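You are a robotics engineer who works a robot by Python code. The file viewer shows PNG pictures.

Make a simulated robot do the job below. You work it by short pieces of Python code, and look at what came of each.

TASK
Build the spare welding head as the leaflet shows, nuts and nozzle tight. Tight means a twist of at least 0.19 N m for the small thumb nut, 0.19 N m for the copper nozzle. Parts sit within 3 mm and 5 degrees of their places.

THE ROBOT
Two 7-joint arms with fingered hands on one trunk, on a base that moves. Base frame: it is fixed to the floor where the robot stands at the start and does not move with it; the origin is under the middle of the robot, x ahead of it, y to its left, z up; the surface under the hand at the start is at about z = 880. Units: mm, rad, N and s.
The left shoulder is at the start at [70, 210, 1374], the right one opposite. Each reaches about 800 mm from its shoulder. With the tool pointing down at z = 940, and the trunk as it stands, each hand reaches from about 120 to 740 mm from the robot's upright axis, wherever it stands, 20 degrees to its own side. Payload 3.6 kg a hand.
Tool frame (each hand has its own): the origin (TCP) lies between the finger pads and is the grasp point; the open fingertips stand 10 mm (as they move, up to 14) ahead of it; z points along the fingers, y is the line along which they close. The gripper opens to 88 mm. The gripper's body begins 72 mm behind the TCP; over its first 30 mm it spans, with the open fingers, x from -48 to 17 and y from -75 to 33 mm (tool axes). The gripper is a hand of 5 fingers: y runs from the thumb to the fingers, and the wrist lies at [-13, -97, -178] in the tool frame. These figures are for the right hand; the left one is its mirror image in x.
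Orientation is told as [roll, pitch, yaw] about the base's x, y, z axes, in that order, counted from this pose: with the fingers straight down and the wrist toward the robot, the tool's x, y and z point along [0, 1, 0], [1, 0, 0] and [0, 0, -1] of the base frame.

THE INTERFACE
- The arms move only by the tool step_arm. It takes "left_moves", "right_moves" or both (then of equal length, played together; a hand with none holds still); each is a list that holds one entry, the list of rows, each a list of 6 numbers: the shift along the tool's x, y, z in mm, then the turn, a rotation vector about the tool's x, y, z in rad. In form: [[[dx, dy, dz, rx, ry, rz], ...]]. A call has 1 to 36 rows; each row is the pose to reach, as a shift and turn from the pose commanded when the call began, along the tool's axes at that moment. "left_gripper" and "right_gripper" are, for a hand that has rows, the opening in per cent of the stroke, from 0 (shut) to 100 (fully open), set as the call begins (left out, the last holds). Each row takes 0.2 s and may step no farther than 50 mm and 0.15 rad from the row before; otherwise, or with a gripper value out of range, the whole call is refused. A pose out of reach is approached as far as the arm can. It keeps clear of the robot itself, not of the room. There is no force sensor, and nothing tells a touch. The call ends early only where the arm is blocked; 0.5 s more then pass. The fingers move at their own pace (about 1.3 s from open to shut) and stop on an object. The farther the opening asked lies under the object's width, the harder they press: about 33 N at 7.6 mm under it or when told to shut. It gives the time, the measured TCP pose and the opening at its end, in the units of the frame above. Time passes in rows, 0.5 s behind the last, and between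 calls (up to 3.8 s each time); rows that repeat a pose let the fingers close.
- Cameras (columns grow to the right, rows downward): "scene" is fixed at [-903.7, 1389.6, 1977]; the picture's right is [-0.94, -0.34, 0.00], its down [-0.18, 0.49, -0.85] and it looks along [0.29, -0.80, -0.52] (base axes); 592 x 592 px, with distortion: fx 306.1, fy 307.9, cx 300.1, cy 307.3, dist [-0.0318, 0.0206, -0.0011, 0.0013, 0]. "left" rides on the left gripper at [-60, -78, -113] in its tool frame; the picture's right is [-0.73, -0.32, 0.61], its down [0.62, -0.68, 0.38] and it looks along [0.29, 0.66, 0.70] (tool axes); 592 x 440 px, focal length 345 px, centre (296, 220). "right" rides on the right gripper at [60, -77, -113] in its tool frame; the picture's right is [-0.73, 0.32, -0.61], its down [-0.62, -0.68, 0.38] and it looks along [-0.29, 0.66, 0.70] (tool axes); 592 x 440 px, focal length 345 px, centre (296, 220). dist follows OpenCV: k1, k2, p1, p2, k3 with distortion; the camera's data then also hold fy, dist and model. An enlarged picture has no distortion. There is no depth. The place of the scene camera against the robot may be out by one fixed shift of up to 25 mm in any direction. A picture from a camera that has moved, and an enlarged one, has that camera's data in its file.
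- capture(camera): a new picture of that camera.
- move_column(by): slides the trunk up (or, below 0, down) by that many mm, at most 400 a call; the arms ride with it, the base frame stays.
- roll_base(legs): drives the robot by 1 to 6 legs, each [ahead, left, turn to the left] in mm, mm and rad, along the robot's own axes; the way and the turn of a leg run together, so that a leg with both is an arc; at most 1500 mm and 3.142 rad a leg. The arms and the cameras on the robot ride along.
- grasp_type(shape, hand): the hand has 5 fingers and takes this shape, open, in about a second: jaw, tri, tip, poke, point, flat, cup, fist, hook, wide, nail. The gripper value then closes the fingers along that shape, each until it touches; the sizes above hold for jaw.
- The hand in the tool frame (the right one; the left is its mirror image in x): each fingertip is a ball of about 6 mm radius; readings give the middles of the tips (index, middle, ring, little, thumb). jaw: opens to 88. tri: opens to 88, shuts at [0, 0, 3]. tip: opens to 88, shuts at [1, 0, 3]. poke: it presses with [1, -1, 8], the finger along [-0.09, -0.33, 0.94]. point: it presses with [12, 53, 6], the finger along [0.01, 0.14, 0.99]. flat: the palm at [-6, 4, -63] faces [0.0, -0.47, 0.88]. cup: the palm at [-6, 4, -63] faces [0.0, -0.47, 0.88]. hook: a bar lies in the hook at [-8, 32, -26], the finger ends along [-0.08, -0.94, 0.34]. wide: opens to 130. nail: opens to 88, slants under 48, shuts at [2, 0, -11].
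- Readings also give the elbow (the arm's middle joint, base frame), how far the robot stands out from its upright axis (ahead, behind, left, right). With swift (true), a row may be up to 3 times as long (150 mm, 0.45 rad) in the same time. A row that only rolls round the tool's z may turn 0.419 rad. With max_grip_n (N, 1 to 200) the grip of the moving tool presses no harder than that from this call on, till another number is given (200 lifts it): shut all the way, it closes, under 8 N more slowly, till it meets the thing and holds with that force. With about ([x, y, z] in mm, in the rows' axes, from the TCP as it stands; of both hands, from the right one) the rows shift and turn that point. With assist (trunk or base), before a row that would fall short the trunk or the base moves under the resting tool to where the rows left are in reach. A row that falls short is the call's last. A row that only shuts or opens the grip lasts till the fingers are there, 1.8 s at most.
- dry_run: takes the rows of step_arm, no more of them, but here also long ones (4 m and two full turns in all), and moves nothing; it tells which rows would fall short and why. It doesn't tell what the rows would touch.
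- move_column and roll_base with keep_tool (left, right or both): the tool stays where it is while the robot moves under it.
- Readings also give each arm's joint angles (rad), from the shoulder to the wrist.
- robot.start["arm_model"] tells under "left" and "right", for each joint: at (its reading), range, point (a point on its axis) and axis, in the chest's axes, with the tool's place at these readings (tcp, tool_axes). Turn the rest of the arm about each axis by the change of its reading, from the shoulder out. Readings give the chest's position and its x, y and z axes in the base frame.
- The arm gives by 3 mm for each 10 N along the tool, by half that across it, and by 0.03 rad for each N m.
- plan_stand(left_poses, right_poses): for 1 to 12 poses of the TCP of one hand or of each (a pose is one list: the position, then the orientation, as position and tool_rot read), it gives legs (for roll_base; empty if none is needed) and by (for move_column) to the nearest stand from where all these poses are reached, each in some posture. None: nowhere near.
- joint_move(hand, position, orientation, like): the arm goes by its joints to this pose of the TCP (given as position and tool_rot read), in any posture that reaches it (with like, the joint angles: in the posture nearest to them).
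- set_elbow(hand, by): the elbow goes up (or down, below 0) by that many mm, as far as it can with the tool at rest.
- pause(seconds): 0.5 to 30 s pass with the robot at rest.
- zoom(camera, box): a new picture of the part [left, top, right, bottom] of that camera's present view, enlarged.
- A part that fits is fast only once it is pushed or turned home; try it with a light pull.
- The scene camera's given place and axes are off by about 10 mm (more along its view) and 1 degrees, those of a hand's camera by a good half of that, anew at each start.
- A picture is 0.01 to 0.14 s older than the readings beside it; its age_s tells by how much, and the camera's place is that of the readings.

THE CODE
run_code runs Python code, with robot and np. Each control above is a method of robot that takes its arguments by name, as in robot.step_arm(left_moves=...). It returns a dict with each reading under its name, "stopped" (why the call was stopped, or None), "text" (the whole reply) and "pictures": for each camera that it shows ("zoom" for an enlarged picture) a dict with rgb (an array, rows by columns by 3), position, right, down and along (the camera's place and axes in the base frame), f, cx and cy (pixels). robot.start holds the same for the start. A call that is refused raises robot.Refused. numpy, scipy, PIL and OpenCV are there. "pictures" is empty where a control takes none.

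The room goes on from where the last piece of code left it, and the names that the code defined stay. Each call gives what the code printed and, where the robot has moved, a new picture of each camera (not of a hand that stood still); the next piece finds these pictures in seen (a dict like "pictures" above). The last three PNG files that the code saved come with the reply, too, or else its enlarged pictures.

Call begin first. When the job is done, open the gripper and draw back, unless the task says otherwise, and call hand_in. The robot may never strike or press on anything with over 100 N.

Request:
begin()

```text
The code runs in /workdir/runs/start0.
t: 0.0
left_position: [415.3, 388.0, 1219.8]
left_tool_rot: [-0.004, 0.002, -0.001]
left_opening: 87.6
left_shape: jaw
left_fingertips: [[-4.5, 48.8, 2.2], [9.4, 51.2, 2.5], [22.9, 50.3, 0.3], [36.5, 48.1, -15.8], [-0.1, -49.2, 0.7]]
left_joint angles: [0.204, 2.119, -0.452, 2.244, 1.41, -0.539, 0.761]
left_elbow: [65.5, 478.6, 1525.9]
right_position: [410.0, -21.1, 983.1]
right_tool_rot: [-0.002, 0.002, -0.001]
right_opening: 87.6
right_shape: jaw
right_fingertips: [[4.7, 49.4, 1.3], [-9.0, 50.0, 2.3], [-23.2, 49.7, 0.2], [-35.7, 47.7, -16.2], [-0.5, -50.0, 1.0]]
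right_joint angles: [-0.094, -0.103, -0.536, 2.023, -0.429, -1.405, 0.431]
right_elbow: [65.5, -162.8, 1069.6]
trunk travel left (down, up): [-910.0, 30.0]
robot x, y, heading: [3.2, 0.3, -0.003]
stands out: [480.0, 267.0, 556.0, 267.0]
chest position: [2.5, 2.7, 1375.2]
chest axes: [[1.0, 0.0, -0.0013], [0.0, 1.0, -0.0016], [0.0013, 0.0016, 1.0]]
at 0 s; pictures: scene, right, left
```

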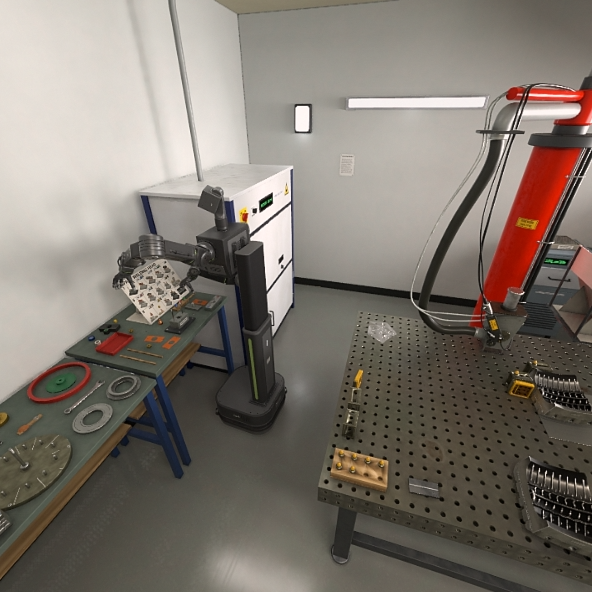

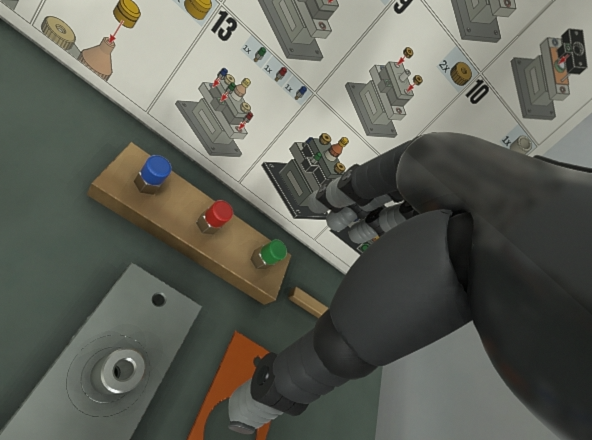

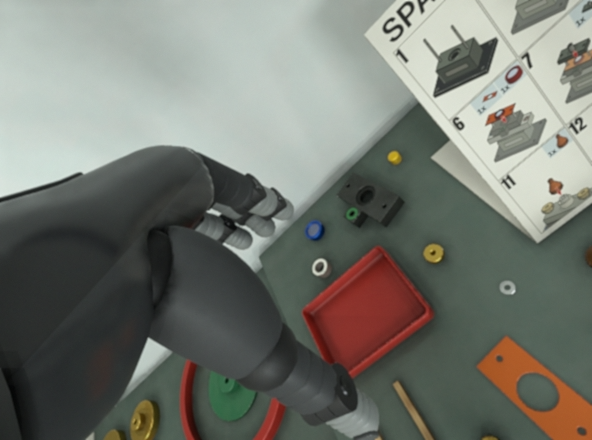

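```python
print(robot.start.keys())
for k,v in robot.start.items():
    if k not in ('pictures','text'): print(k, v)
for c,p in robot.start['pictures'].items():
    print(c,{k:v for k,v in p.items() if k!='rgb'})
r=robot.zoom(camera='scene',box=[80,250,230,400])
print(r['text'])
```

```text
dict_keys(['stopped', 'text', 't', 'left_position', 'left_tool_rot', 'left_opening', 'left_shape', 'left_fingertips', 'left_joint angles', 'left_elbow', 'right_position', 'right_tool_rot', 'right_opening', 'right_shape', 'right_fingertips', 'right_joint angles', 'right_elbow', 'trunk travel left (down, up)', 'robot x, y, heading', 'stands out', 'chest position', 'chest axes', 'pictures', 'arm_model'])
stopped None
t 0.0
left_position [415.3, 388.0, 1219.8]
left_tool_rot [-0.004, 0.002, -0.001]
left_opening 87.6
left_shape jaw
left_fingertips [[-4.5, 48.8, 2.2], [9.4, 51.2, 2.5], [22.9, 50.3, 0.3], [36.5, 48.1, -15.8], [-0.1, -49.2, 0.7]]
left_joint angles [0.204, 2.119, -0.452, 2.244, 1.41, -0.539, 0.761]
left_elbow [65.5, 478.6, 1525.9]
right_position [410.0, -21.1, 983.1]
right_tool_rot [-0.002, 0.002, -0.001]
right_opening 87.6
right_shape jaw
right_fingertips [[4.7, 49.4, 1.3], [-9.0, 50.0, 2.3], [-23.2, 49.7, 0.2], [-35.7, 47.7, -16.2], [-0.5, -50.0, 1.0]]
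right_joint angles [-0.094, -0.103, -0.536, 2.023, -0.429, -1.405, 0.431]
right_elbow [65.5, -162.8, 1069.6]
trunk travel left (down, up) [-910.0, 30.0]
robot x, y, heading [3.2, 0.3, -0.003]
stands out [480.0, 267.0, 556.0, 267.0]
chest position [2.5, 2.7, 1375.2]
chest axes [[1.0, 0.0, -0.0013], [0.0, 1.0, -0.0016], [0.0013, 0.0016, 1.0]]
arm_model {'left': {'at': [0.20403, 2.11883, -0.45221, 2.24397, 1.41005, -0.53966, 0.76114], 'range': [[-1.15192, 2.96706], [-0.40143, 2.56563], [-2.56563, 2.56563], [0.03491, 2.51327], [-2.86234, 2.86234], [-1.41372, 1.41372], [-3.00197, 3.00197]], 'point': [[68.2, 140.2, 0.5], [68.2, 208.1, 0.6], [58.5, 286.6, 47.6], [63.5, 476.3, 152.2], [154.3, 466.9, 117.6], [315.6, 396.9, 26.4], [348.7, 397.0, -17.5]], 'axis': [[0.0, -1.0, -0.0016], [0.979, -0.0003, 0.2038], [0.1062, -0.8527, -0.5115], [-0.2713, 0.47, -0.8399], [-0.8141, 0.3534, 0.4607], [-0.5502, -0.7232, -0.4175], [-0.603, -0.0017, 0.7977]], 'slides': [False, False, False, False, False, False, False], 'tcp': [412.7, 384.7, -151.3], 'tool_axes': [[0.0, 1.0, 0.0021], [1.0, 0.0, 0.0015], [0.0015, 0.0021, -1.0]]}, 'right': {'at': [-0.0946, -0.10245, -0.53634, 2.02371, -0.42883, -1.40464, 0.43197], 'range': [[-1.15192, 2.96706], [-0.40143, 2.56563], [-2.56563, 2.56563], [0.03491, 2.51327], [-2.86234, 2.86234], [-1.41372, 1.41372], [-3.00197, 3.00197]], 'point': [[68.2, -144.6, 0.0], [68.2, -212.5, -0.1], [59.7, -202.9, -91.2], [64.8, -165.8, -304.7], [149.3, -118.3, -292.9], [310.6, -36.8, -211.9], [343.8, -36.7, -255.8]], 'axis': [[0.0, -1.0, -0.0016], [-0.9956, -0.0002, 0.0933], [-0.0928, 0.1039, -0.9903], [0.5005, -0.8549, -0.1366], [0.8146, 0.4116, 0.4087], [0.3333, -0.9088, 0.2511], [0.6029, 0.0007, -0.7978]], 'slides': [False, False, False, False, False, False, False], 'tcp':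 [407.7, -24.0, -389.6], 'tool_axes': [[0.0008, 1.0, 0.0014], [1.0, -0.0008, 0.0014], [0.0014, 0.0014, -1.0]]}}
scene {'position': array([-903.7, 1389.6, 1977. ]), 'right': array([-0.9395, -0.3426,  0.    ]), 'down': array([-0.1788,  0.4904, -0.8529]), 'along': array([ 0.2922, -0.8013, -0.522 ]), 'f': 306.1, 'cx': 300.1, 'cy': 307.3, 'fy': 307.9, 'dist': array([-0.0318,  0.0206, -0.0011,  0.0013,  0.    ]), 'model': 'radial', 'age_s': 0.067}
right {'position': array([ 331.9,   39.6, 1095.8]), 'right': array([ 0.3224, -0.7247,  0.6089]), 'down': array([-0.6819, -0.624 , -0.3817]), 'along': array([ 0.6567, -0.2921, -0.6954]), 'f': 344.9, 'cx': 296.0, 'cy': 220.0, 'age_s': 0.037}
left {'position': array([ 338.6,  330.7, 1333.1]), 'right': array([-0.3229, -0.7267, -0.6064]), 'down': array([-0.6815,  0.6231, -0.3838]), 'along': array([ 0.6568,  0.2894, -0.6963]), 'f': 344.9, 'cx': 296.0, 'cy': 220.0, 'age_s': 0.027}
3.86 times; it has an f, cx and cy of its own
at 0 s; pictures: 002_zoom.png
```

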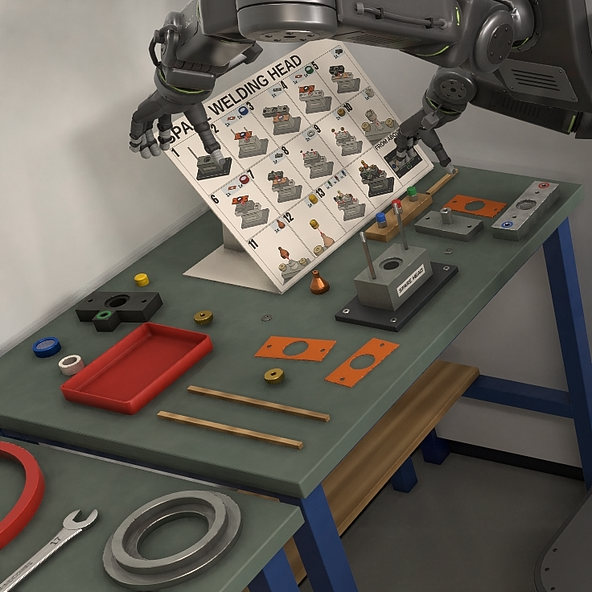

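```python
from PIL import Image
import cv2
def save(p,name): Image.fromarray(p['rgb'] if isinstance(p,dict) else p).save(name)
def zoom(cam,box,name=None):
    r=robot.zoom(camera=cam,box=[int(b) for b in box]); p=r['pictures']['zoom']
    if name: save(p,name)
    return p
a=zoom('scene',[115,250,200,335],'a.png')
b=zoom('scene',[85,300,165,380],'b.png')
c=zoom('scene',[155,275,235,355],'c.png')
```

```text
at 0 s; pictures: a.png, b.png, c.png
```

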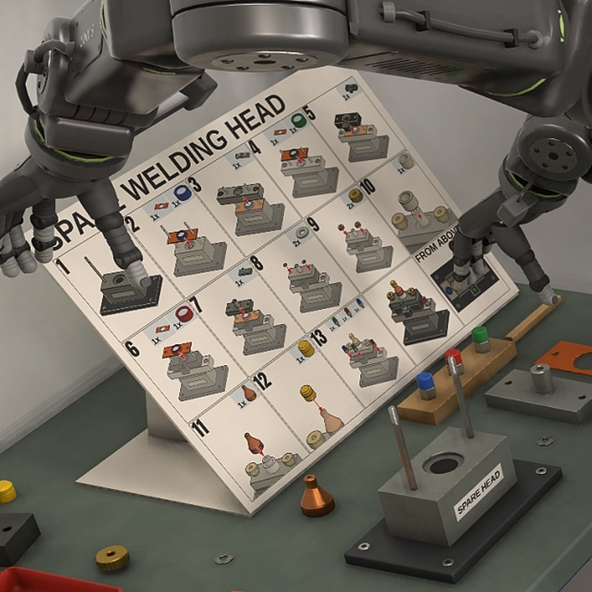

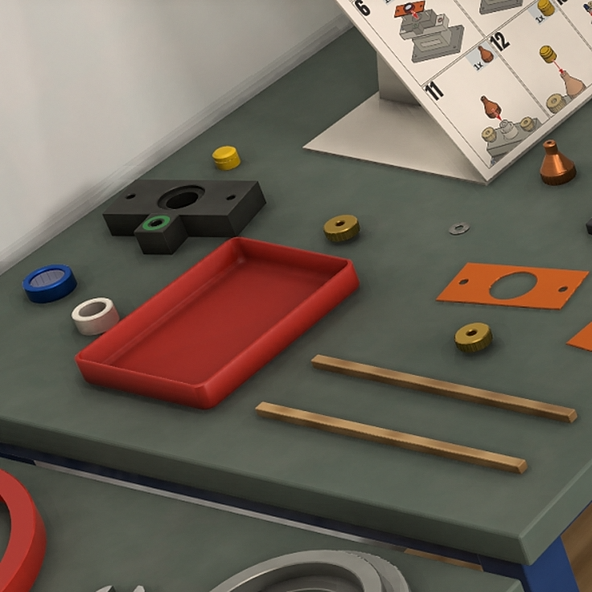

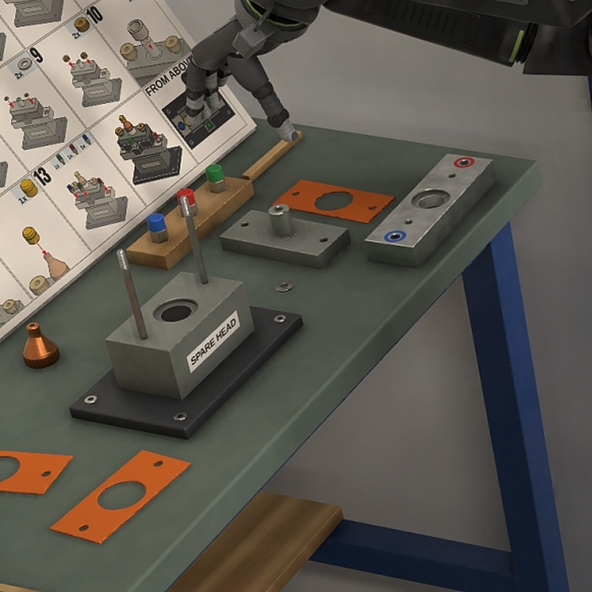

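```python
from scipy.spatial.transform import Rotation as Rot
R0=np.array([[0,1,0],[1,0,0],[0,0,-1.]]).T
def rpy2R(rpy): return Rot.from_euler('xyz',rpy).as_matrix()@R0
def R2rpy(R): return Rot.from_matrix(R@R0.T).as_euler('xyz')
def ray(p,u,v):
    x=(u-p['cx'])/p['f']; y=(v-p['cy'])/p.get('fy',p['f'])
    if p.get('dist') is not None and np.any(p['dist']):
        K=np.array([[p['f'],0,p['cx']],[0,p['fy'],p['cy']],[0,0,1]])
        x,y=cv2.undistortPoints(np.array([[[u,v]]],float),K,np.array(p['dist']))[0,0]
    d=np.array(p['right'])*x+np.array(p['down'])*y+np.array(p['along'])
    return np.array(p['position'],float),d/np.linalg.norm(d)
def onz(p,u,v,z):
    o,d=ray(p,u,v); return o+d*(z-o[2])/d[2]
def proj(p,X):
    X=np.asarray(X,float)-p['position']
    z=X@p['along']; return np.stack([p['cx']+p['f']*(X@p['right'])/z,p['cy']+p.get('fy',p['f'])*(X@p['down'])/z],-1)
def tri(obs):
    A=np.zeros((3,3));b=np.zeros(3)
    for p,u,v in obs:
        o,d=ray(p,u,v);M=np.eye(3)-np.outer(d,d);A+=M;b+=M@o
    X=np.linalg.solve(A,b)
    res=[np.linalg.norm(np.cross(X-ray(p,u,v)[0],ray(p,u,v)[1])) for p,u,v in obs]
    return X,np.round(res,2)
np.set_printoptions(precision=3,suppress=True,linewidth=160)
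print({k:v for k,v in a.items() if k!='rgb'})
for n,p,u,v,z in [('leaf bl',a,251,513,880),('leaf br',a,518,297,880),('base hole',a,443,463,930),('nozzle',a,317,505,885),('yellow',b,226,157,885),('black',b,183,196,895),('blue',b,49,278,888),('white',b,95,310,888),('nut1',b,341,224,888),('nut2',b,474,333,888),('washer',b,458,229,880),('g1',b,513,285,880),('g2',c,121,496,880),('g3',c,333,201,880),('long',c,431,198,895),('lid',c,281,228,892),('washer2',c,284,287,880),('bluefit',c,156,220,910),('tray',b,220,325,880)]:
    print(n,onz(p,u,v,z))
```

```text
{'position': array([-903.7, 1389.6, 1977. ]), 'right': array([-0.94 , -0.343,  0.   ]), 'down': array([-0.179,  0.49 , -0.853]), 'along': array([ 0.292, -0.801, -0.522]), 'f': 2088.9, 'cx': 1278.3, 'cy': 396.3, 'age_s': 0.067}
leaf bl [529.534 223.722 880.   ]
leaf br [ 560.584 -205.162  880.   ]
base hole [358.597 153.095 930.   ]
nozzle [475.318 197.851 885.   ]
yellow [767.339 279.291 885.   ]
black [737.117 347.239 895.   ]
blue [751.945 465.492 888.   ]
white [679.776 483.921 888.   ]
nut1 [587.776 325.826 888.   ]
nut2 [373.968 403.477 888.   ]
washer [499.952 289.673 880.   ]
g1 [399.666 335.822 880.   ]
g2 [281.199 329.472 880.   ]
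g3 [ 402.619 -116.584  880.   ]
long [ 300.015 -132.915  895.   ]
lid [403.921 -41.254 892.   ]
washer2 [351.045  28.687 880.   ]
bluefit [500.29   10.263 910.   ]
tray [580.925 457.493 880.   ]
at 0 s; pictures: none, as the robot has not moved
```

```python
S={'last':robot.start}
CMD={}
def meas(h):
    r=S['last']; return np.array(r[h+'_position'],float), rpy2R(r[h+'_tool_rot'])
def sync(h): CMD[h]=meas(h)
sync('left');sync('right')
def upd(r):
    if 'left_position' in r: S['last']=r
    if r.get('stopped'): print('STOPPED:',r['stopped'])
    return r
def rows_for(h,poses):
    p0,Rr=CMD[h]
    return [list(map(float,np.r_[Rr.T@(np.asarray(p)-p0),Rot.from_matrix(Rr.T@R).as_rotvec()])) for p,R in poses]
def interp(p0,Ra,p1,Rb,step=40,astep=0.12,nmin=1):
    rv=Rot.from_matrix(Ra.T@Rb).as_rotvec()
    n=max(nmin,int(np.ceil(np.linalg.norm(p1-p0)/step-1e-9)),int(np.ceil(np.linalg.norm(rv)/astep-1e-9)))
    return [(p0+(p1-p0)*i/n,Ra@Rot.from_rotvec(rv*i/n).as_matrix()) for i in range(1,n+1)]
def play(h,poses,grip=None,**kw):
    r=None
    for i in range(0,len(poses),36):
        ch=poses[i:i+36]
        args={h+'_moves':[rows_for(h,ch)]}
        if grip is not None: args[h+'_gripper']=float(grip)
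        r=upd(robot.step_arm(**args,**kw))
        CMD[h]=(np.array(ch[-1][0],float),ch[-1][1])
        if r.get('stopped'):
            print(r['text'][:600]); sync(h); break
    return r
def go(h,p=None,R=None,grip=None,step=40,astep=0.12,hold=0,**kw):
    p0,Ra=CMD[h]
    p=p0 if p is None else np.asarray(p,float)
    if R is None: R=Ra
    elif np.shape(R)==(3,): R=rpy2R(R)
    ps=interp(p0,Ra,p,R,step,astep); ps+= [ps[-1]]*hold
    return play(h,ps,grip,**kw)
def st(h):
    r=S['last']; p,R=meas(h)
    print(h,'t',r['t'],'pos',p,'rpy',r[h+'_tool_rot'],'open',r[h+'_opening'],'err',p-CMD[h][0],'q',r[h+'_joint angles'])
def dry(h,poses):
    r=robot.dry_run(**{h+'_moves':[rows_for(h,poses)]}); return r['text']
def cap(c,name=None):
    r=robot.capture(camera=c); p=r['pictures'][c]
    if name: save(p,name)
    return p
r=go('right',[410,-21,1080],[0,0,0]); 
r=go('right',[410,-120,1180],[0,0,0]); st('right')
print(r['text'])
```

```text
right t 1.8 pos [408.7 -21.5 992.6] rpy [-0.003, 0.002, -0.001] open 87.6 err [  -1.3   98.5 -187.4] q [-0.113, -0.148, -0.51, 2.049, -0.45, -1.414, 0.374]
t: 1.8
left_position: [415.0, 387.7, 1219.9]
left_tool_rot: [-0.004, 0.002, -0.001]
left_opening: 87.6
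left_shape: jaw
left_fingertips: [[-4.5, 48.8, 2.2], [9.4, 51.2, 2.5], [22.9, 50.3, 0.3], [36.5, 48.1, -15.8], [-0.1, -49.2, 0.7]]
left_joint angles: [0.204, 2.119, -0.452, 2.244, 1.414, -0.539, 0.759]
left_elbow: [63.5, 476.5, 1526.4]
right_position: [408.7, -21.5, 992.6]
right_tool_rot: [-0.003, 0.002, -0.001]
right_opening: 87.6
right_shape: jaw
right_fingertips: [[4.7, 49.4, 1.3], [-9.0, 50.0, 2.3], [-23.2, 49.7, 0.2], [-35.7, 47.7, -16.2], [-0.5, -50.0, 1.0]]
right_joint angles: [-0.113, -0.148, -0.51, 2.049, -0.45, -1.414, 0.374]
right_elbow: [62.3, -154.2, 1073.7]
right hand out of reach, approached as far as the arm can: row 1 (row 1: the arm would meet the robot's body; short by 35.0 mm and 0.0 rad)
right joints allow a turn about the tool's z of: [0.0, -4.363]
trunk travel left (down, up): [-910.0, 30.0]
robot x, y, heading: [3.2, 0.3, -0.003]
stands out: [480.0, 267.0, 556.0, 269.0]
chest position: [2.4, 2.7, 1375.2]
chest axes: [[1.0, 0.0, -0.0012], [0.0, 1.0, -0.0016], [0.0012, 0.0016, 1.0]]
at 2 s; pictures: scene, right
```

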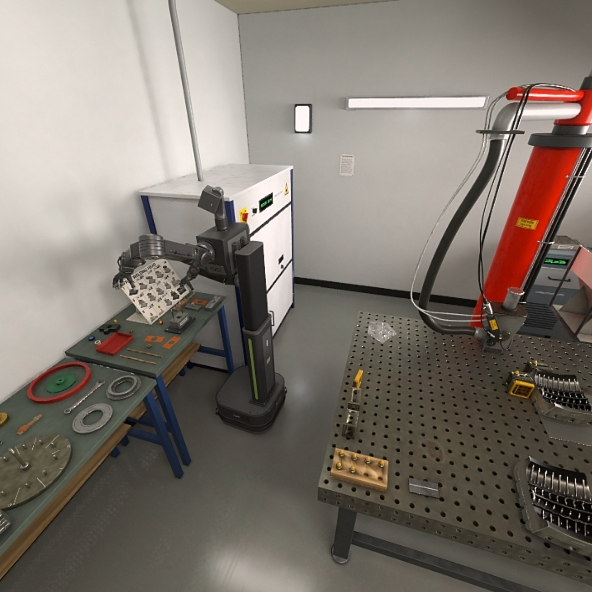

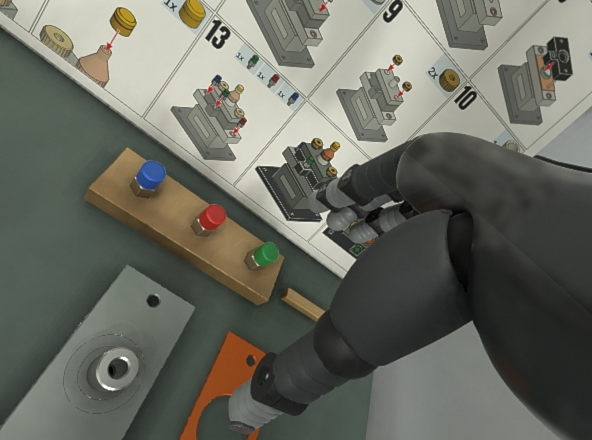

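```python
def play(h,poses,grip=None,**kw):
    r=None
    for i in range(0,len(poses),36):
        ch=poses[i:i+36]
        args={h+'_moves':[rows_for(h,ch)]}
        if grip is not None: args[h+'_gripper']=float(grip)
        r=upd(robot.step_arm(**args,**kw))
        CMD[h]=(np.array(ch[-1][0],float),ch[-1][1])
        short=[l for l in r['text'].split('\n') if 'out of reach' in l or 'blocked' in l]
        if r.get('stopped') or short:
            print('!!',short); sync(h); S['fail']=True
            raise RuntimeError('move short/stopped '+str(short)+str(r.get('stopped')))
    return r
sync('right')
r=upd(robot.set_elbow(hand='right',by=200)); print(r['text']); sync('right')
print(dry('right',[(np.array([410,-21,1080]),rpy2R([0,0,0])),(np.array([410,-120,1180]),rpy2R([0,0,0]))]))
```

```text
t: 2.3
left_position: [415.0, 387.7, 1219.9]
left_tool_rot: [-0.004, 0.002, -0.001]
left_opening: 87.6
left_shape: jaw
left_fingertips: [[-4.5, 48.8, 2.2], [9.4, 51.2, 2.5], [22.9, 50.3, 0.3], [36.5, 48.1, -15.8], [-0.1, -49.2, 0.7]]
left_joint angles: [0.204, 2.119, -0.452, 2.244, 1.414, -0.539, 0.759]
left_elbow: [63.5, 476.5, 1526.4]
right_position: [408.7, -21.5, 992.6]
right_tool_rot: [-0.003, 0.002, -0.001]
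right_opening: 87.6
right_shape: jaw
right_fingertips: [[4.7, 49.4, 1.3], [-9.0, 50.0, 2.3], [-23.2, 49.7, 0.2], [-35.7, 47.7, -16.2], [-0.5, -50.0, 1.0]]
right_joint angles: [-0.113, -0.148, -0.51, 2.047, -0.45, -1.414, 0.374]
right_elbow: [62.3, -154.2, 1073.7]
right hand out of reach, approached as far as the arm can: row 1
trunk travel left (down, up): [-910.0, 30.0]
robot x, y, heading: [3.2, 0.3, -0.003]
stands out: [480.0, 267.0, 556.0, 269.0]
chest position: [2.4, 2.7, 1375.2]
chest axes: [[1.0, 0.0, -0.0012], [0.0, 1.0, -0.0016], [0.0012, 0.0016, 1.0]]
right hand would fall short: row 1, 2 (row 1: the arm would meet the robot's body; short by 88.0 mm and 0.0 rad; another posture of the arm reaches the last pose; with assist the robot looks for a place from which the rows are in reach)
right fingertips at the last pose, as now bent (base frame): [[459.0, -116.0, 1177.0], [460.0, -130.0, 1176.0], [460.0, -144.0, 1179.0], [458.0, -157.0, 1195.0], [360.0, -121.0, 1178.0]]
at 2 s; pictures: scene
```

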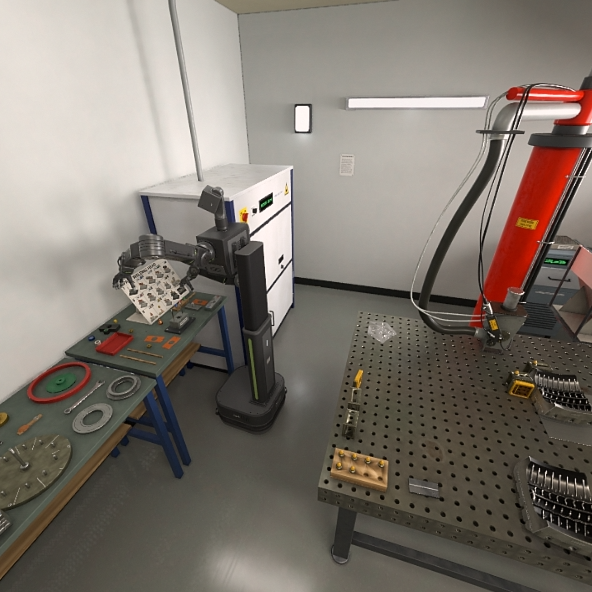

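```python
from scipy.optimize import least_squares
AM=robot.start['arm_model']
def chest():
    r=S['last']; return np.array(r['chest position']),np.array(r['chest axes']).T
def fk(h,q,ch=None,pts=False):
    m=AM[h]; Rt=np.eye(3); t=np.zeros(3); P=[]
    for i in range(7):
        ax=np.array(m['axis'][i]);ax=ax/np.linalg.norm(ax); pt=np.array(m['point'][i])
        P.append(Rt@pt+t)
        Ri=Rot.from_rotvec(ax*(q[i]-m['at'][i])).as_matrix()
        t=Rt@(pt-Ri@pt)+t; Rt=Rt@Ri
    p=Rt@np.array(m['tcp'])+t; R=Rt@np.array(m['tool_axes']).T
    cp,cR=chest() if ch is None else ch
    if pts: return cp+cR@p,cR@R,[cp+cR@x for x in P]
    return cp+cR@p,cR@R
def ik(h,p,R,q0,ch=None,fix=None):
    rg=np.array(AM[h]['range'])
    def f(q):
        pp,RR=fk(h,q,ch)
        e=np.r_[pp-p,200*Rot.from_matrix(R.T@RR).as_rotvec(),0.05*(q-q0)]
        if fix is not None: e=np.r_[e,200*(q[fix[0]]-fix[1])]
        return e
    s=least_squares(f,np.clip(q0,rg[:,0]+1e-3,rg[:,1]-1e-3),bounds=(rg[:,0],rg[:,1]))
    return s.x,np.linalg.norm(s.fun[:6])
print(fk('right',S['last']['right_joint angles'])[0])
for tgt in ([410,-21,992],[410,-120,1150],[360,150,950],[400,-100,900]):
    print(tgt)
    q=np.array([0.2,1.2,0.4,2.0,-1.2,-0.5,0.])
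    for q2 in np.arange(-0.2,2.3,0.3):
        qq,e=ik('right',np.array(tgt),rpy2R([0,0,0]),q,fix=(1,q2))
        print(round(q2,1),qq,round(e,1),fk('right',qq,pts=True)[2][3])
```

```text
[408.653 -22.635 993.495]
[410, -21, 992]
-0.2 [-0.138 -0.2   -0.477  2.037 -0.475 -1.379  0.324] 0.0 [  55.162 -135.7   1076.619]
0.1 [-0.012  0.084 -0.66   2.05  -0.327 -1.414  0.625] 12.6 [  90.    -217.701 1067.892]
0.4 [ 0.252  0.386 -0.95   2.056 -0.103 -1.414  1.008] 24.4 [ 159.991 -303.413 1095.681]
0.7 [ 0.889  0.59  -1.598  2.097  0.227 -1.414  1.59 ] 24.0 [ 280.721 -356.297 1204.014]
1.0 [ 0.854  0.727 -1.571  2.174  0.197 -1.275  1.575] 52.3 [ 257.948 -391.958 1211.985]
1.3 [ 0.841  0.868 -1.571  2.239  0.174 -1.116  1.58 ] 81.9 [ 234.847 -425.169 1228.351]
1.6 [ 0.827  1.007 -1.571  2.301  0.147 -0.972  1.589] 111.4 [ 209.281 -453.634 1247.746]
1.9 [ 0.814  1.147 -1.571  2.365  0.117 -0.846  1.602] 141.2 [ 181.548 -477.525 1270.544]
2.2 [ 0.801  1.294 -1.571  2.437  0.085 -0.737  1.618] 172.4 [ 150.944 -496.986 1297.632]
[410, -120, 1150]
-0.2 [-0.207 -0.266 -0.285  2.513 -0.394 -1.414 -0.048] 63.2 [  37.537 -121.342 1082.006]
0.1 [-0.15   0.069 -0.292  2.513 -0.156 -1.414  0.243] 73.2 [  52.433 -222.648 1067.985]
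0.4 [-0.033  0.426 -0.331  2.513  0.124 -1.414  0.56 ] 73.7 [  88.775 -327.888 1091.283]
0.7 [ 0.329  0.8   -0.6    2.463  0.427 -1.414  0.958] 60.7 [ 166.134 -418.408 1169.617]
1.0 [ 1.508  0.948 -1.714  2.466  0.744 -1.414  1.601] 15.2 [ 272.253 -442.233 1358.62 ]
1.3 [ 1.352  1.122 -1.571  2.513  0.707 -1.289  1.479] 42.7 [ 226.308 -473.494 1340.843]
1.6 [ 1.334  1.287 -1.571  2.513  0.739 -1.068  1.376] 71.2 [ 181.292 -496.166 1348.644]
1.9 [ 1.304  1.447 -1.571  2.513  0.782 -0.858  1.265] 99.8 [ 134.946 -510.674 1357.838]
2.2 [-1.152  2.276  0.939  2.477  0.8   -1.171  1.808] 21.3 [ 275.557 -428.264 1447.735]
[360, 150, 950]
-0.2 [ 0.078 -0.223 -1.013  1.575 -0.591 -1.414  0.986] 7.6 [ 108.96  -117.921 1083.706]
0.1 [ 0.373  0.012 -1.308  1.649 -0.252 -1.414  1.31 ] 34.0 [ 189.527 -185.284 1092.112]
0.4 [ 0.663  0.153 -1.574  1.767  0.017 -1.414  1.598] 51.9 [ 259.955 -227.638 1132.874]
0.7 [ 0.654  0.27  -1.571  1.882  0.001 -1.351  1.611] 77.2 [ 255.359 -263.455 1134.615]
1.0 [ 0.65   0.4   -1.571  1.973 -0.011 -1.225  1.626] 106.4 [ 248.473 -302.325 1141.323]
1.3 [ 0.645  0.527 -1.571  2.054 -0.026 -1.104  1.642] 135.3 [ 238.762 -338.887 1151.683]
1.6 [ 0.639  0.653 -1.571  2.13  -0.043 -0.993  1.658] 164.2 [ 226.572 -373.035 1165.598]
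1.9 [ 0.634  0.781 -1.571  2.207 -0.062 -0.893  1.676] 193.8 [ 211.951 -405.013 1183.306]
2.2 [ 0.63   0.915 -1.571  2.288 -0.083 -0.803  1.695] 224.7 [ 194.441 -435.178 1205.532]
[400, -100, 900]
-0.2 [-0.291 -0.2   -0.167  1.924 -0.298 -1.017  0.099] 0.0 [  12.15  -144.06  1080.002]
0.1 [-0.204  0.1   -0.398  1.924 -0.26  -1.108  0.459] 0.0 [  34.78  -229.158 1069.882]
0.4 [-0.013  0.4   -0.712  1.924 -0.181 -1.19   0.853] 0.0 [  88.744 -311.718 1085.087]
0.7 [ 0.663  0.687 -1.571  1.93   0.018 -1.235  1.566] 2.2 [ 227.952 -381.951 1173.922]
1.0 [ 0.658  0.816 -1.571  2.     0.003 -1.086  1.585] 31.7 [ 212.14  -413.27  1192.222]
1.3 [ 0.652  0.938 -1.571  2.062 -0.016 -0.95   1.607] 60.6 [ 194.943 -440.037 1212.563]
1.6 [ 0.646  1.057 -1.571  2.122 -0.038 -0.832  1.63 ] 89.1 [ 176.823 -462.585 1234.685]
1.9 [ 0.641  1.174 -1.571  2.185 -0.063 -0.734  1.655] 117.8 [ 157.729 -481.44  1258.768]
2.2 [ 0.637  1.294 -1.571  2.252 -0.09  -0.65   1.682] 147.4 [ 137.256 -496.908 1285.364]
at 2 s; pictures: none, as the robot has not moved
```

```python
sc=robot.start['pictures']['scene']
for n,u,v,z in [('cab foot',295,308,0),('cab foot2',274,339,0),('bench corner',225,297,880),('bench fl',156,375,880),('bench bl',66,351,880)]:
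    print(n,onz(sc,u,v,z))
for z in (1300,1400,1500,1600): print(z,onz(sc,231,202,z),onz(sc,293,167,z),onz(sc,139,192,z))
z1=zoom('scene',[130,150,330,400],'a.png')
rng=np.random.default_rng(0)
def allik(h,p,R,n=25,ch=None):
    rg=np.array(AM[h]['range']);out=[]
    for i in range(n):
        q,e=ik(h,np.array(p,float),R,rng.uniform(rg[:,0],rg[:,1]),ch)
        if e<1:
            mar=np.min(np.minimum(q-rg[:,0],rg[:,1]-q)); out.append((q,mar,fk(h,q,ch,True)[2][3]))
    return sorted(out,key=lambda o:-o[1])
for tgt in ([410,-150,1200],[360,150,950],[400,-100,900]):
    print(tgt)
    for q,m,el in allik('right',tgt,rpy2R([0,0,0]))[:8]: print(q,round(m,2),el)
```

```text
cab foot [  256.404 -1608.227    -0.   ]
cab foot2 [ 243.701 -949.09     0.   ]
bench corner [ 273.042 -240.869  880.   ]
bench fl [174.175 573.196 880.   ]
bench bl [789.163 600.405 880.   ]
1300 [  771.341 -1245.903  1300.   ] [ 1133.242 -3842.576  1300.   ] [ 2011.963 -1337.235  1300.   ]
1400 [ 523.92  -856.612 1400.   ] [  832.364 -3069.728  1400.   ] [1581.289 -934.453 1400.   ]
1500 [ 276.499 -467.32  1500.   ] [  531.487 -2296.881  1500.   ] [1150.615 -531.671 1500.   ]
1600 [  29.078  -78.029 1600.   ] [  230.609 -1524.034  1600.   ] [ 719.941 -128.889 1600.   ]
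[410, -150, 1200]
[-0.899  2.304  0.862  2.49  -2.141  1.16  -1.374] 0.02 [ 255.951 -423.039 1498.427]
[ 2.003  0.937 -2.02   2.49  -2.157  1.317 -1.482] 0.02 [ 260.047 -441.48  1448.852]
[-0.612  2.566  0.534  2.489  0.975 -0.863  1.996] 0.0 [ 243.663 -364.52  1578.048]
[ 1.819  0.976 -1.824  2.489  0.966 -1.414  1.592] 0.0 [ 261.597 -448.146 1416.342]
[-0.612  2.566  0.534  2.489  0.975 -0.863  1.996] 0.0 [ 243.663 -364.52  1578.048]
[ 1.82   0.976 -1.825  2.49  -2.175  1.414 -1.549] 0.0 [ 261.664 -448.053 1416.571]
[-0.612  2.566  0.534  2.489  0.975 -0.863  1.996] 0.0 [ 243.663 -364.52  1578.048]
[ 2.494  0.622 -2.566  2.49  -2.157  0.91  -1.186] 0.0 [ 245.979 -375.603 1566.968]
[360, 150, 950]
[ 1.353 -0.332 -2.247  1.551  0.747 -1.341  2.273] 0.07 [ 342.598  -88.254 1296.544]
[ 1.362 -0.339 -2.256  1.551  0.757 -1.333  2.282] 0.06 [ 342.483  -86.467 1298.962]
[ 1.418 -0.385 -2.31   1.551 -2.328  1.283 -0.807] 0.02 [ 340.703  -74.744 1313.943]
[-0.096 -0.385 -0.832  1.551  2.351  1.304 -2.341] 0.02 [  63.635  -74.636 1098.489]
[ 1.434 -0.398 -2.326  1.551  0.83  -1.266  2.35 ] 0.0 [ 339.879  -71.227 1318.318]
[ 0.035 -0.285 -0.958  1.552 -0.655 -1.414  0.928] 0.0 [  97.318 -100.547 1088.436]
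[-0.116 -0.401 -0.813  1.552 -0.811 -1.285  0.782] 0.0 [  58.838  -70.433 1100.745]
[-0.116 -0.401 -0.813  1.552 -0.811 -1.285  0.782] 0.0 [  58.838  -70.433 1100.745]
[400, -100, 900]
[-0.254 -0.039 -0.286  1.924 -0.283 -1.067  0.291] 0.35 [  20.824 -189.607 1071.898]
[-0.237  0.014 -0.328  1.924 -0.275 -1.083  0.355] 0.33 [  25.451 -204.811 1070.546]
[-0.215  0.072 -0.375  1.924 -0.265 -1.1    0.425] 0.31 [  31.483 -221.254 1069.887]
[-0.081  0.319 -0.612  1.924 -0.207 -1.169  0.739] 0.24 [  70.421 -290.105 1077.826]
[ 1.294  0.446 -2.365  1.924  0.194 -1.18   2.209] 0.2 [ 339.747 -323.564 1277.455]
[ 0.507  0.666 -1.382  1.924 -0.022 -1.246  1.43 ] 0.17 [ 201.187 -376.839 1151.711]
[-0.307 -0.328 -0.075  1.924 -0.302 -0.977 -0.054] 0.07 [  10.734 -108.955 1090.368]
[-0.311 -0.401 -0.021  1.924 -0.302 -0.954 -0.144] 0.0 [  12.054  -89.309 1097.821]
at 2 s; pictures: a.png
```

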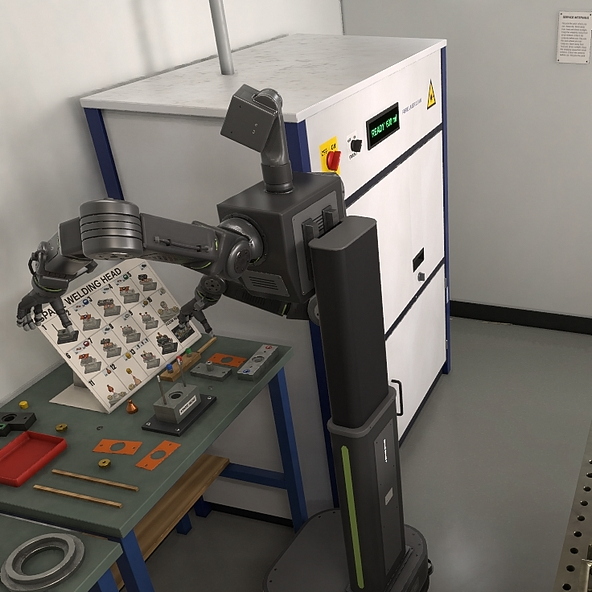

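```python
p0,Ra=CMD['right']
for tgt,rp in (([410,-60,1150],[0,-0.4,0]),([430,-60,1170],[0,-0.5,0]),([430,-100,1150],[0,-0.4,0.3])):
    ps=interp(p0,Ra,np.array(tgt),rpy2R(rp))
    print(dry('right',ps))
    q=np.array(S['last']['right_joint angles'])
    print(ik('right',np.array(tgt),rpy2R(rp),q))
```

```text
right hand would fall short: row 1, 2 (row 1: the arm would meet the robot's body; short by 4.0 mm and 0.017 rad; the last pose is in reach with the trunk moved by -200.0 mm; with assist the robot looks for a place from which the rows are in reach)
right fingertips at the last pose, as now bent (base frame): [[456.0, -56.0, 1167.0], [458.0, -70.0, 1166.0], [456.0, -84.0, 1169.0], [448.0, -97.0, 1183.0], [365.0, -61.0, 1129.0]]
(array([-0.136, -0.149, -0.575,  2.487, -0.591, -1.414,  0.214]), np.float64(8.362046008942182e-06))
every row is in reach
right fingertips at the last pose, as now bent (base frame): [[474.0, -56.0, 1191.0], [476.0, -70.0, 1191.0], [474.0, -84.0, 1193.0], [465.0, -97.0, 1206.0], [387.0, -61.0, 1144.0]]
(array([-0.053, -0.086, -0.588,  2.47 , -0.586, -1.381,  0.286]), np.float64(4.545433831312044e-06))
every row is in reach
right fingertips at the last pose, as now bent (base frame): [[473.0, -82.0, 1167.0], [478.0, -95.0, 1166.0], [481.0, -109.0, 1169.0], [477.0, -124.0, 1183.0], [387.0, -114.0, 1129.0]]
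(array([-0.028,  0.094, -0.27 ,  2.513,  0.066, -1.414,  0.048]), np.float64(1.239943356813902))
at 2 s; pictures: scene
```

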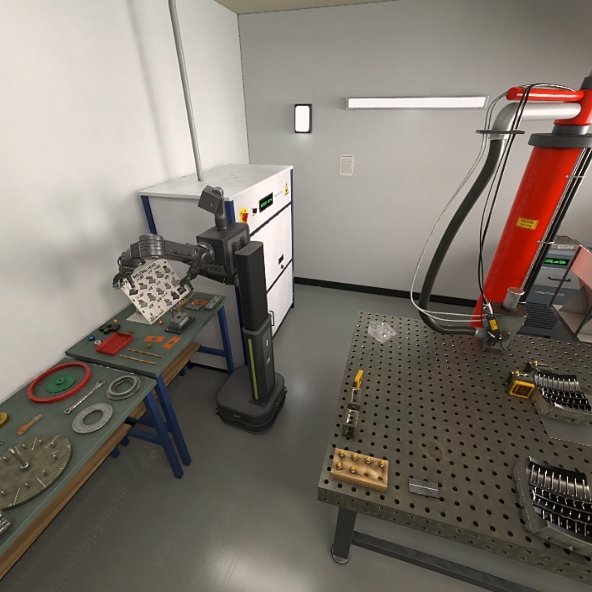

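```python
r=go('right',[430,-100,1150],[0,-0.4,0.3],step=25); st('right')
```

```text
STOPPED: stopped in row 8 (right hand): the arm was blocked; the commanded pose is now the measured one
!! ['right hand out of reach, approached as far as the arm can: row 8 (row 8: joint 4, 6 at its end (1 is at the shoulder); short by 5.0 mm and 0.017 rad)', 'stopped in row 8 (right hand): the arm was blocked; the commanded pose is now the measured one']
Traceback (most recent call last):
  File "code9", line 1, in <module>
    r=go('right',[430,-100,1150],[0,-0.4,0.3],step=25); st('right')
  File "code4", line 36, in go
    return play(h,ps,grip,**kw)
  File "code5", line 13, in play
    raise RuntimeError('move short/stopped '+str(short)+str(r.get('stopped')))
RuntimeError: move short/stopped ['right hand out of reach, approached as far as the arm can: row 8 (row 8: joint 4, 6 at its end (1 is at the shoulder); short by 5.0 mm and 0.017 rad)', 'stopped in row 8 (right hand): the arm was blocked; the commanded pose is now the measured one']stopped in row 8 (right hand): the arm was blocked; the commanded pose is now the measured one
at 5 s; pictures: scene, right
```

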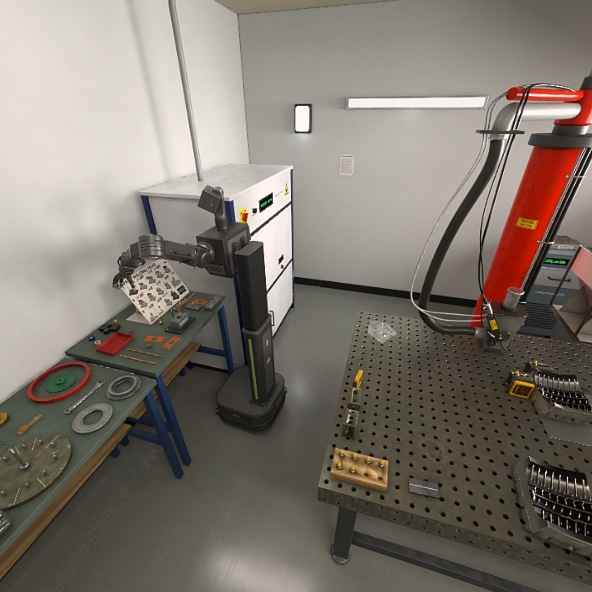

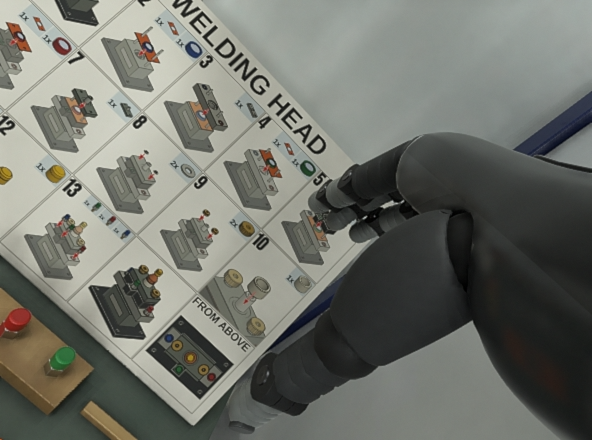

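```python
st('right')
def zrot(cam,c,w,ang,name,scale=1.6):
    h=w*440/592
    p=zoom(cam,[c[0]-w/2,c[1]-h/2,c[0]+w/2,c[1]+h/2])
    im=Image.fromarray(p['rgb']); im=im.resize((int(im.width*scale),int(im.height*scale)),Image.LANCZOS).rotate(ang,Image.BICUBIC,expand=True); im.save(name); return p
zrot('right',(190,355),150,45,'a.png')
zrot('right',(125,300),130,45,'b.png')
zrot('right',(70,230),140,45,'c.png')
```

```text
right t 4.6 pos [ 428.4  -94.4 1139.8] rpy [0.006, -0.375, 0.278] open 87.6 err [0. 0. 0.] q [-0.033, 0.115, -0.311, 2.501, 0.026, -1.414, 0.106]
at 5 s; pictures: a.png, b.png, c.png
```

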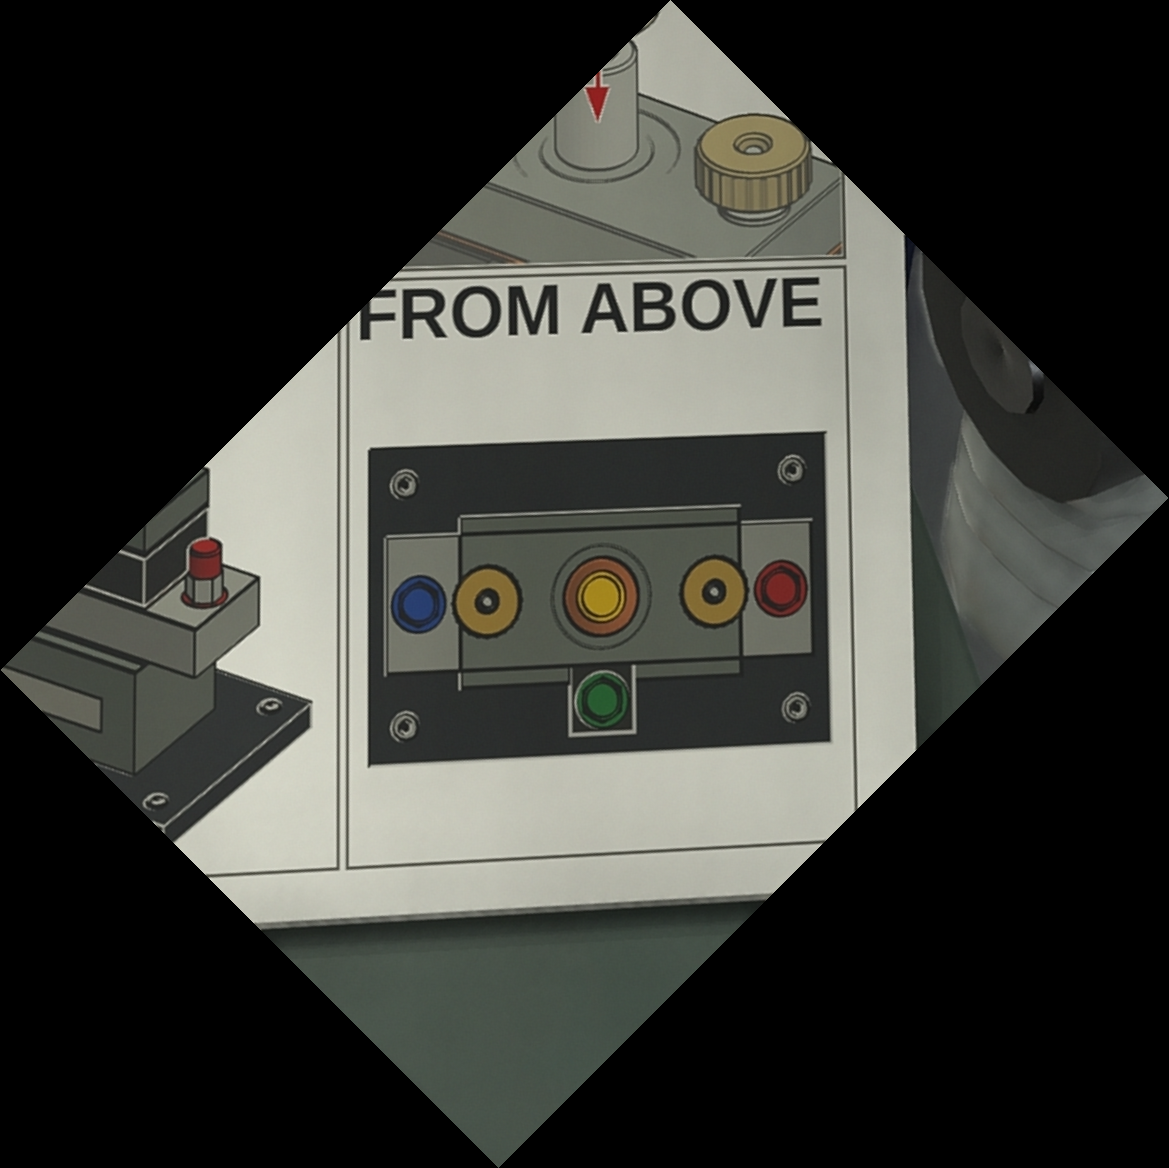

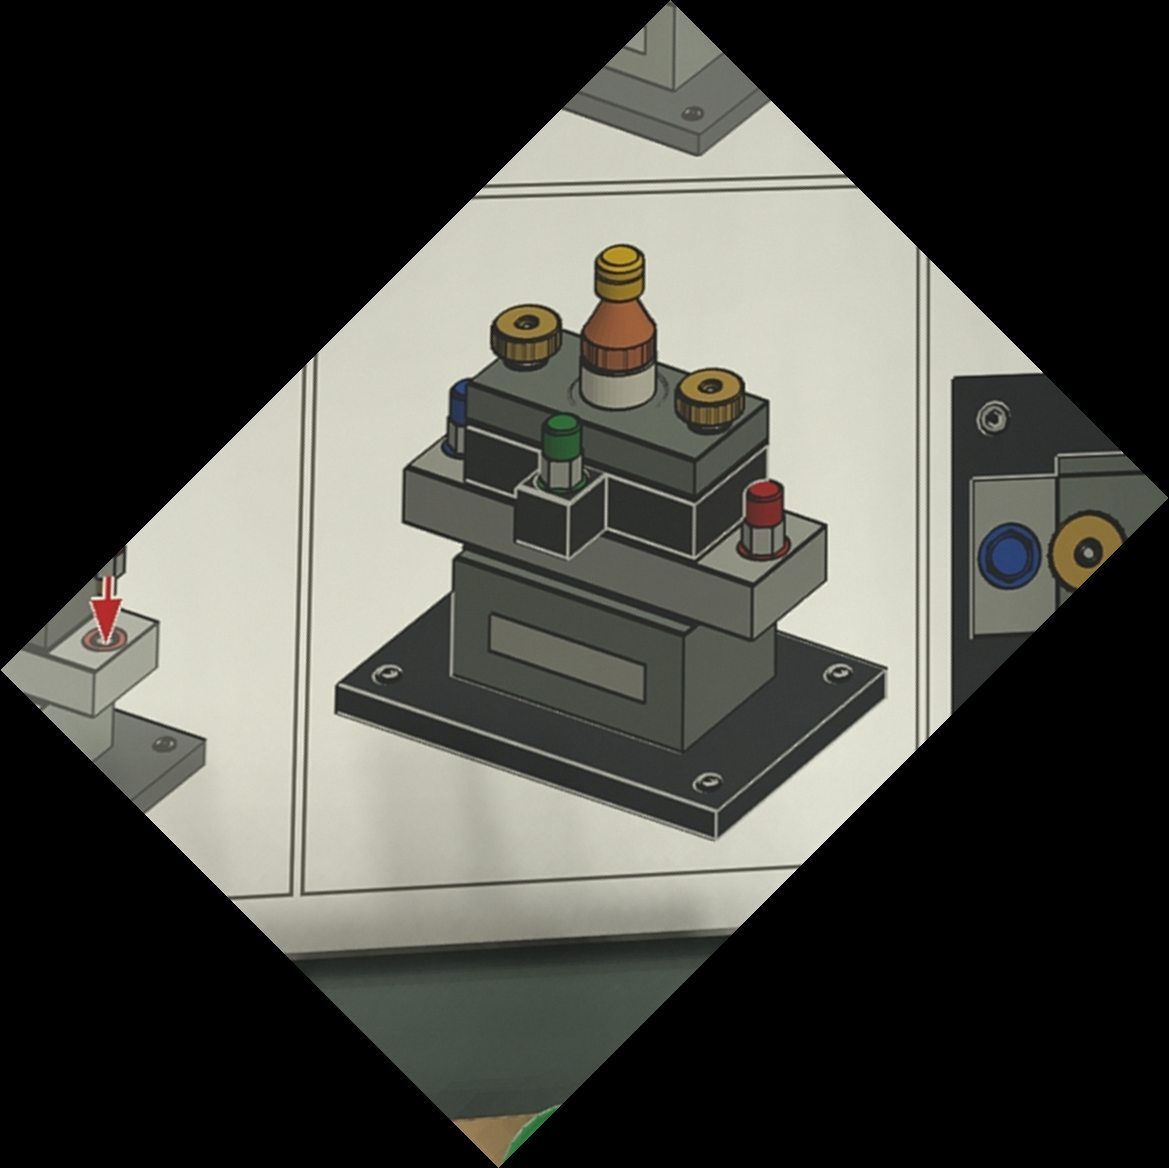

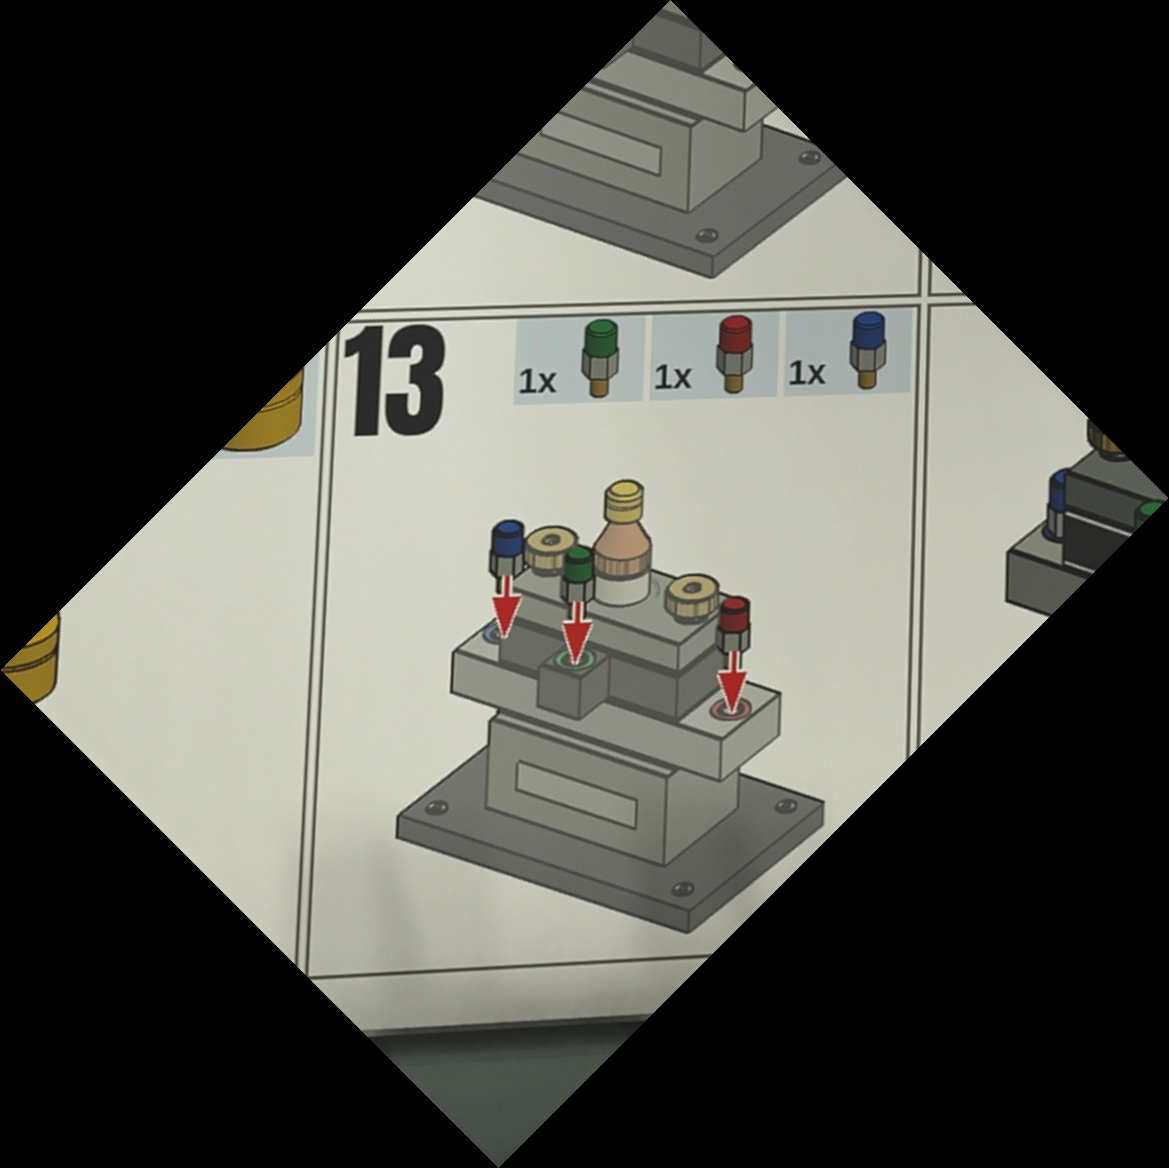

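```python
def panel(cam,c,w,ang,size=520):
    h=w*440/592
    l=min(max(c[0]-w/2,0),592-w); t=min(max(c[1]-h/2,0),440-h)
    p=zoom(cam,[l,t,l+w,t+h])
    im=Image.fromarray(p['rgb']).rotate(ang,Image.BICUBIC,expand=True)
    cx,cy=im.width//2,im.height//2
    return np.array(im.crop((cx-size//2,cy-size//2,cx+size//2,cy+size//2)))
A=np.hstack([panel('right',(145,50),150,45),panel('right',(210,110),150,45),panel('right',(270,165),150,45)])
save(A,'a.png')
A=np.hstack([panel('right',(75,110),150,45),panel('right',(140,175),150,45),panel('right',(200,230),150,45)])
save(A,'b.png')
A=np.hstack([panel('right',(255,290),150,45),panel('right',(60,50),150,45),panel('right',(320,220),150,45)])
save(A,'c.png')
```

```text
at 5 s; pictures: a.png, b.png, c.png
```

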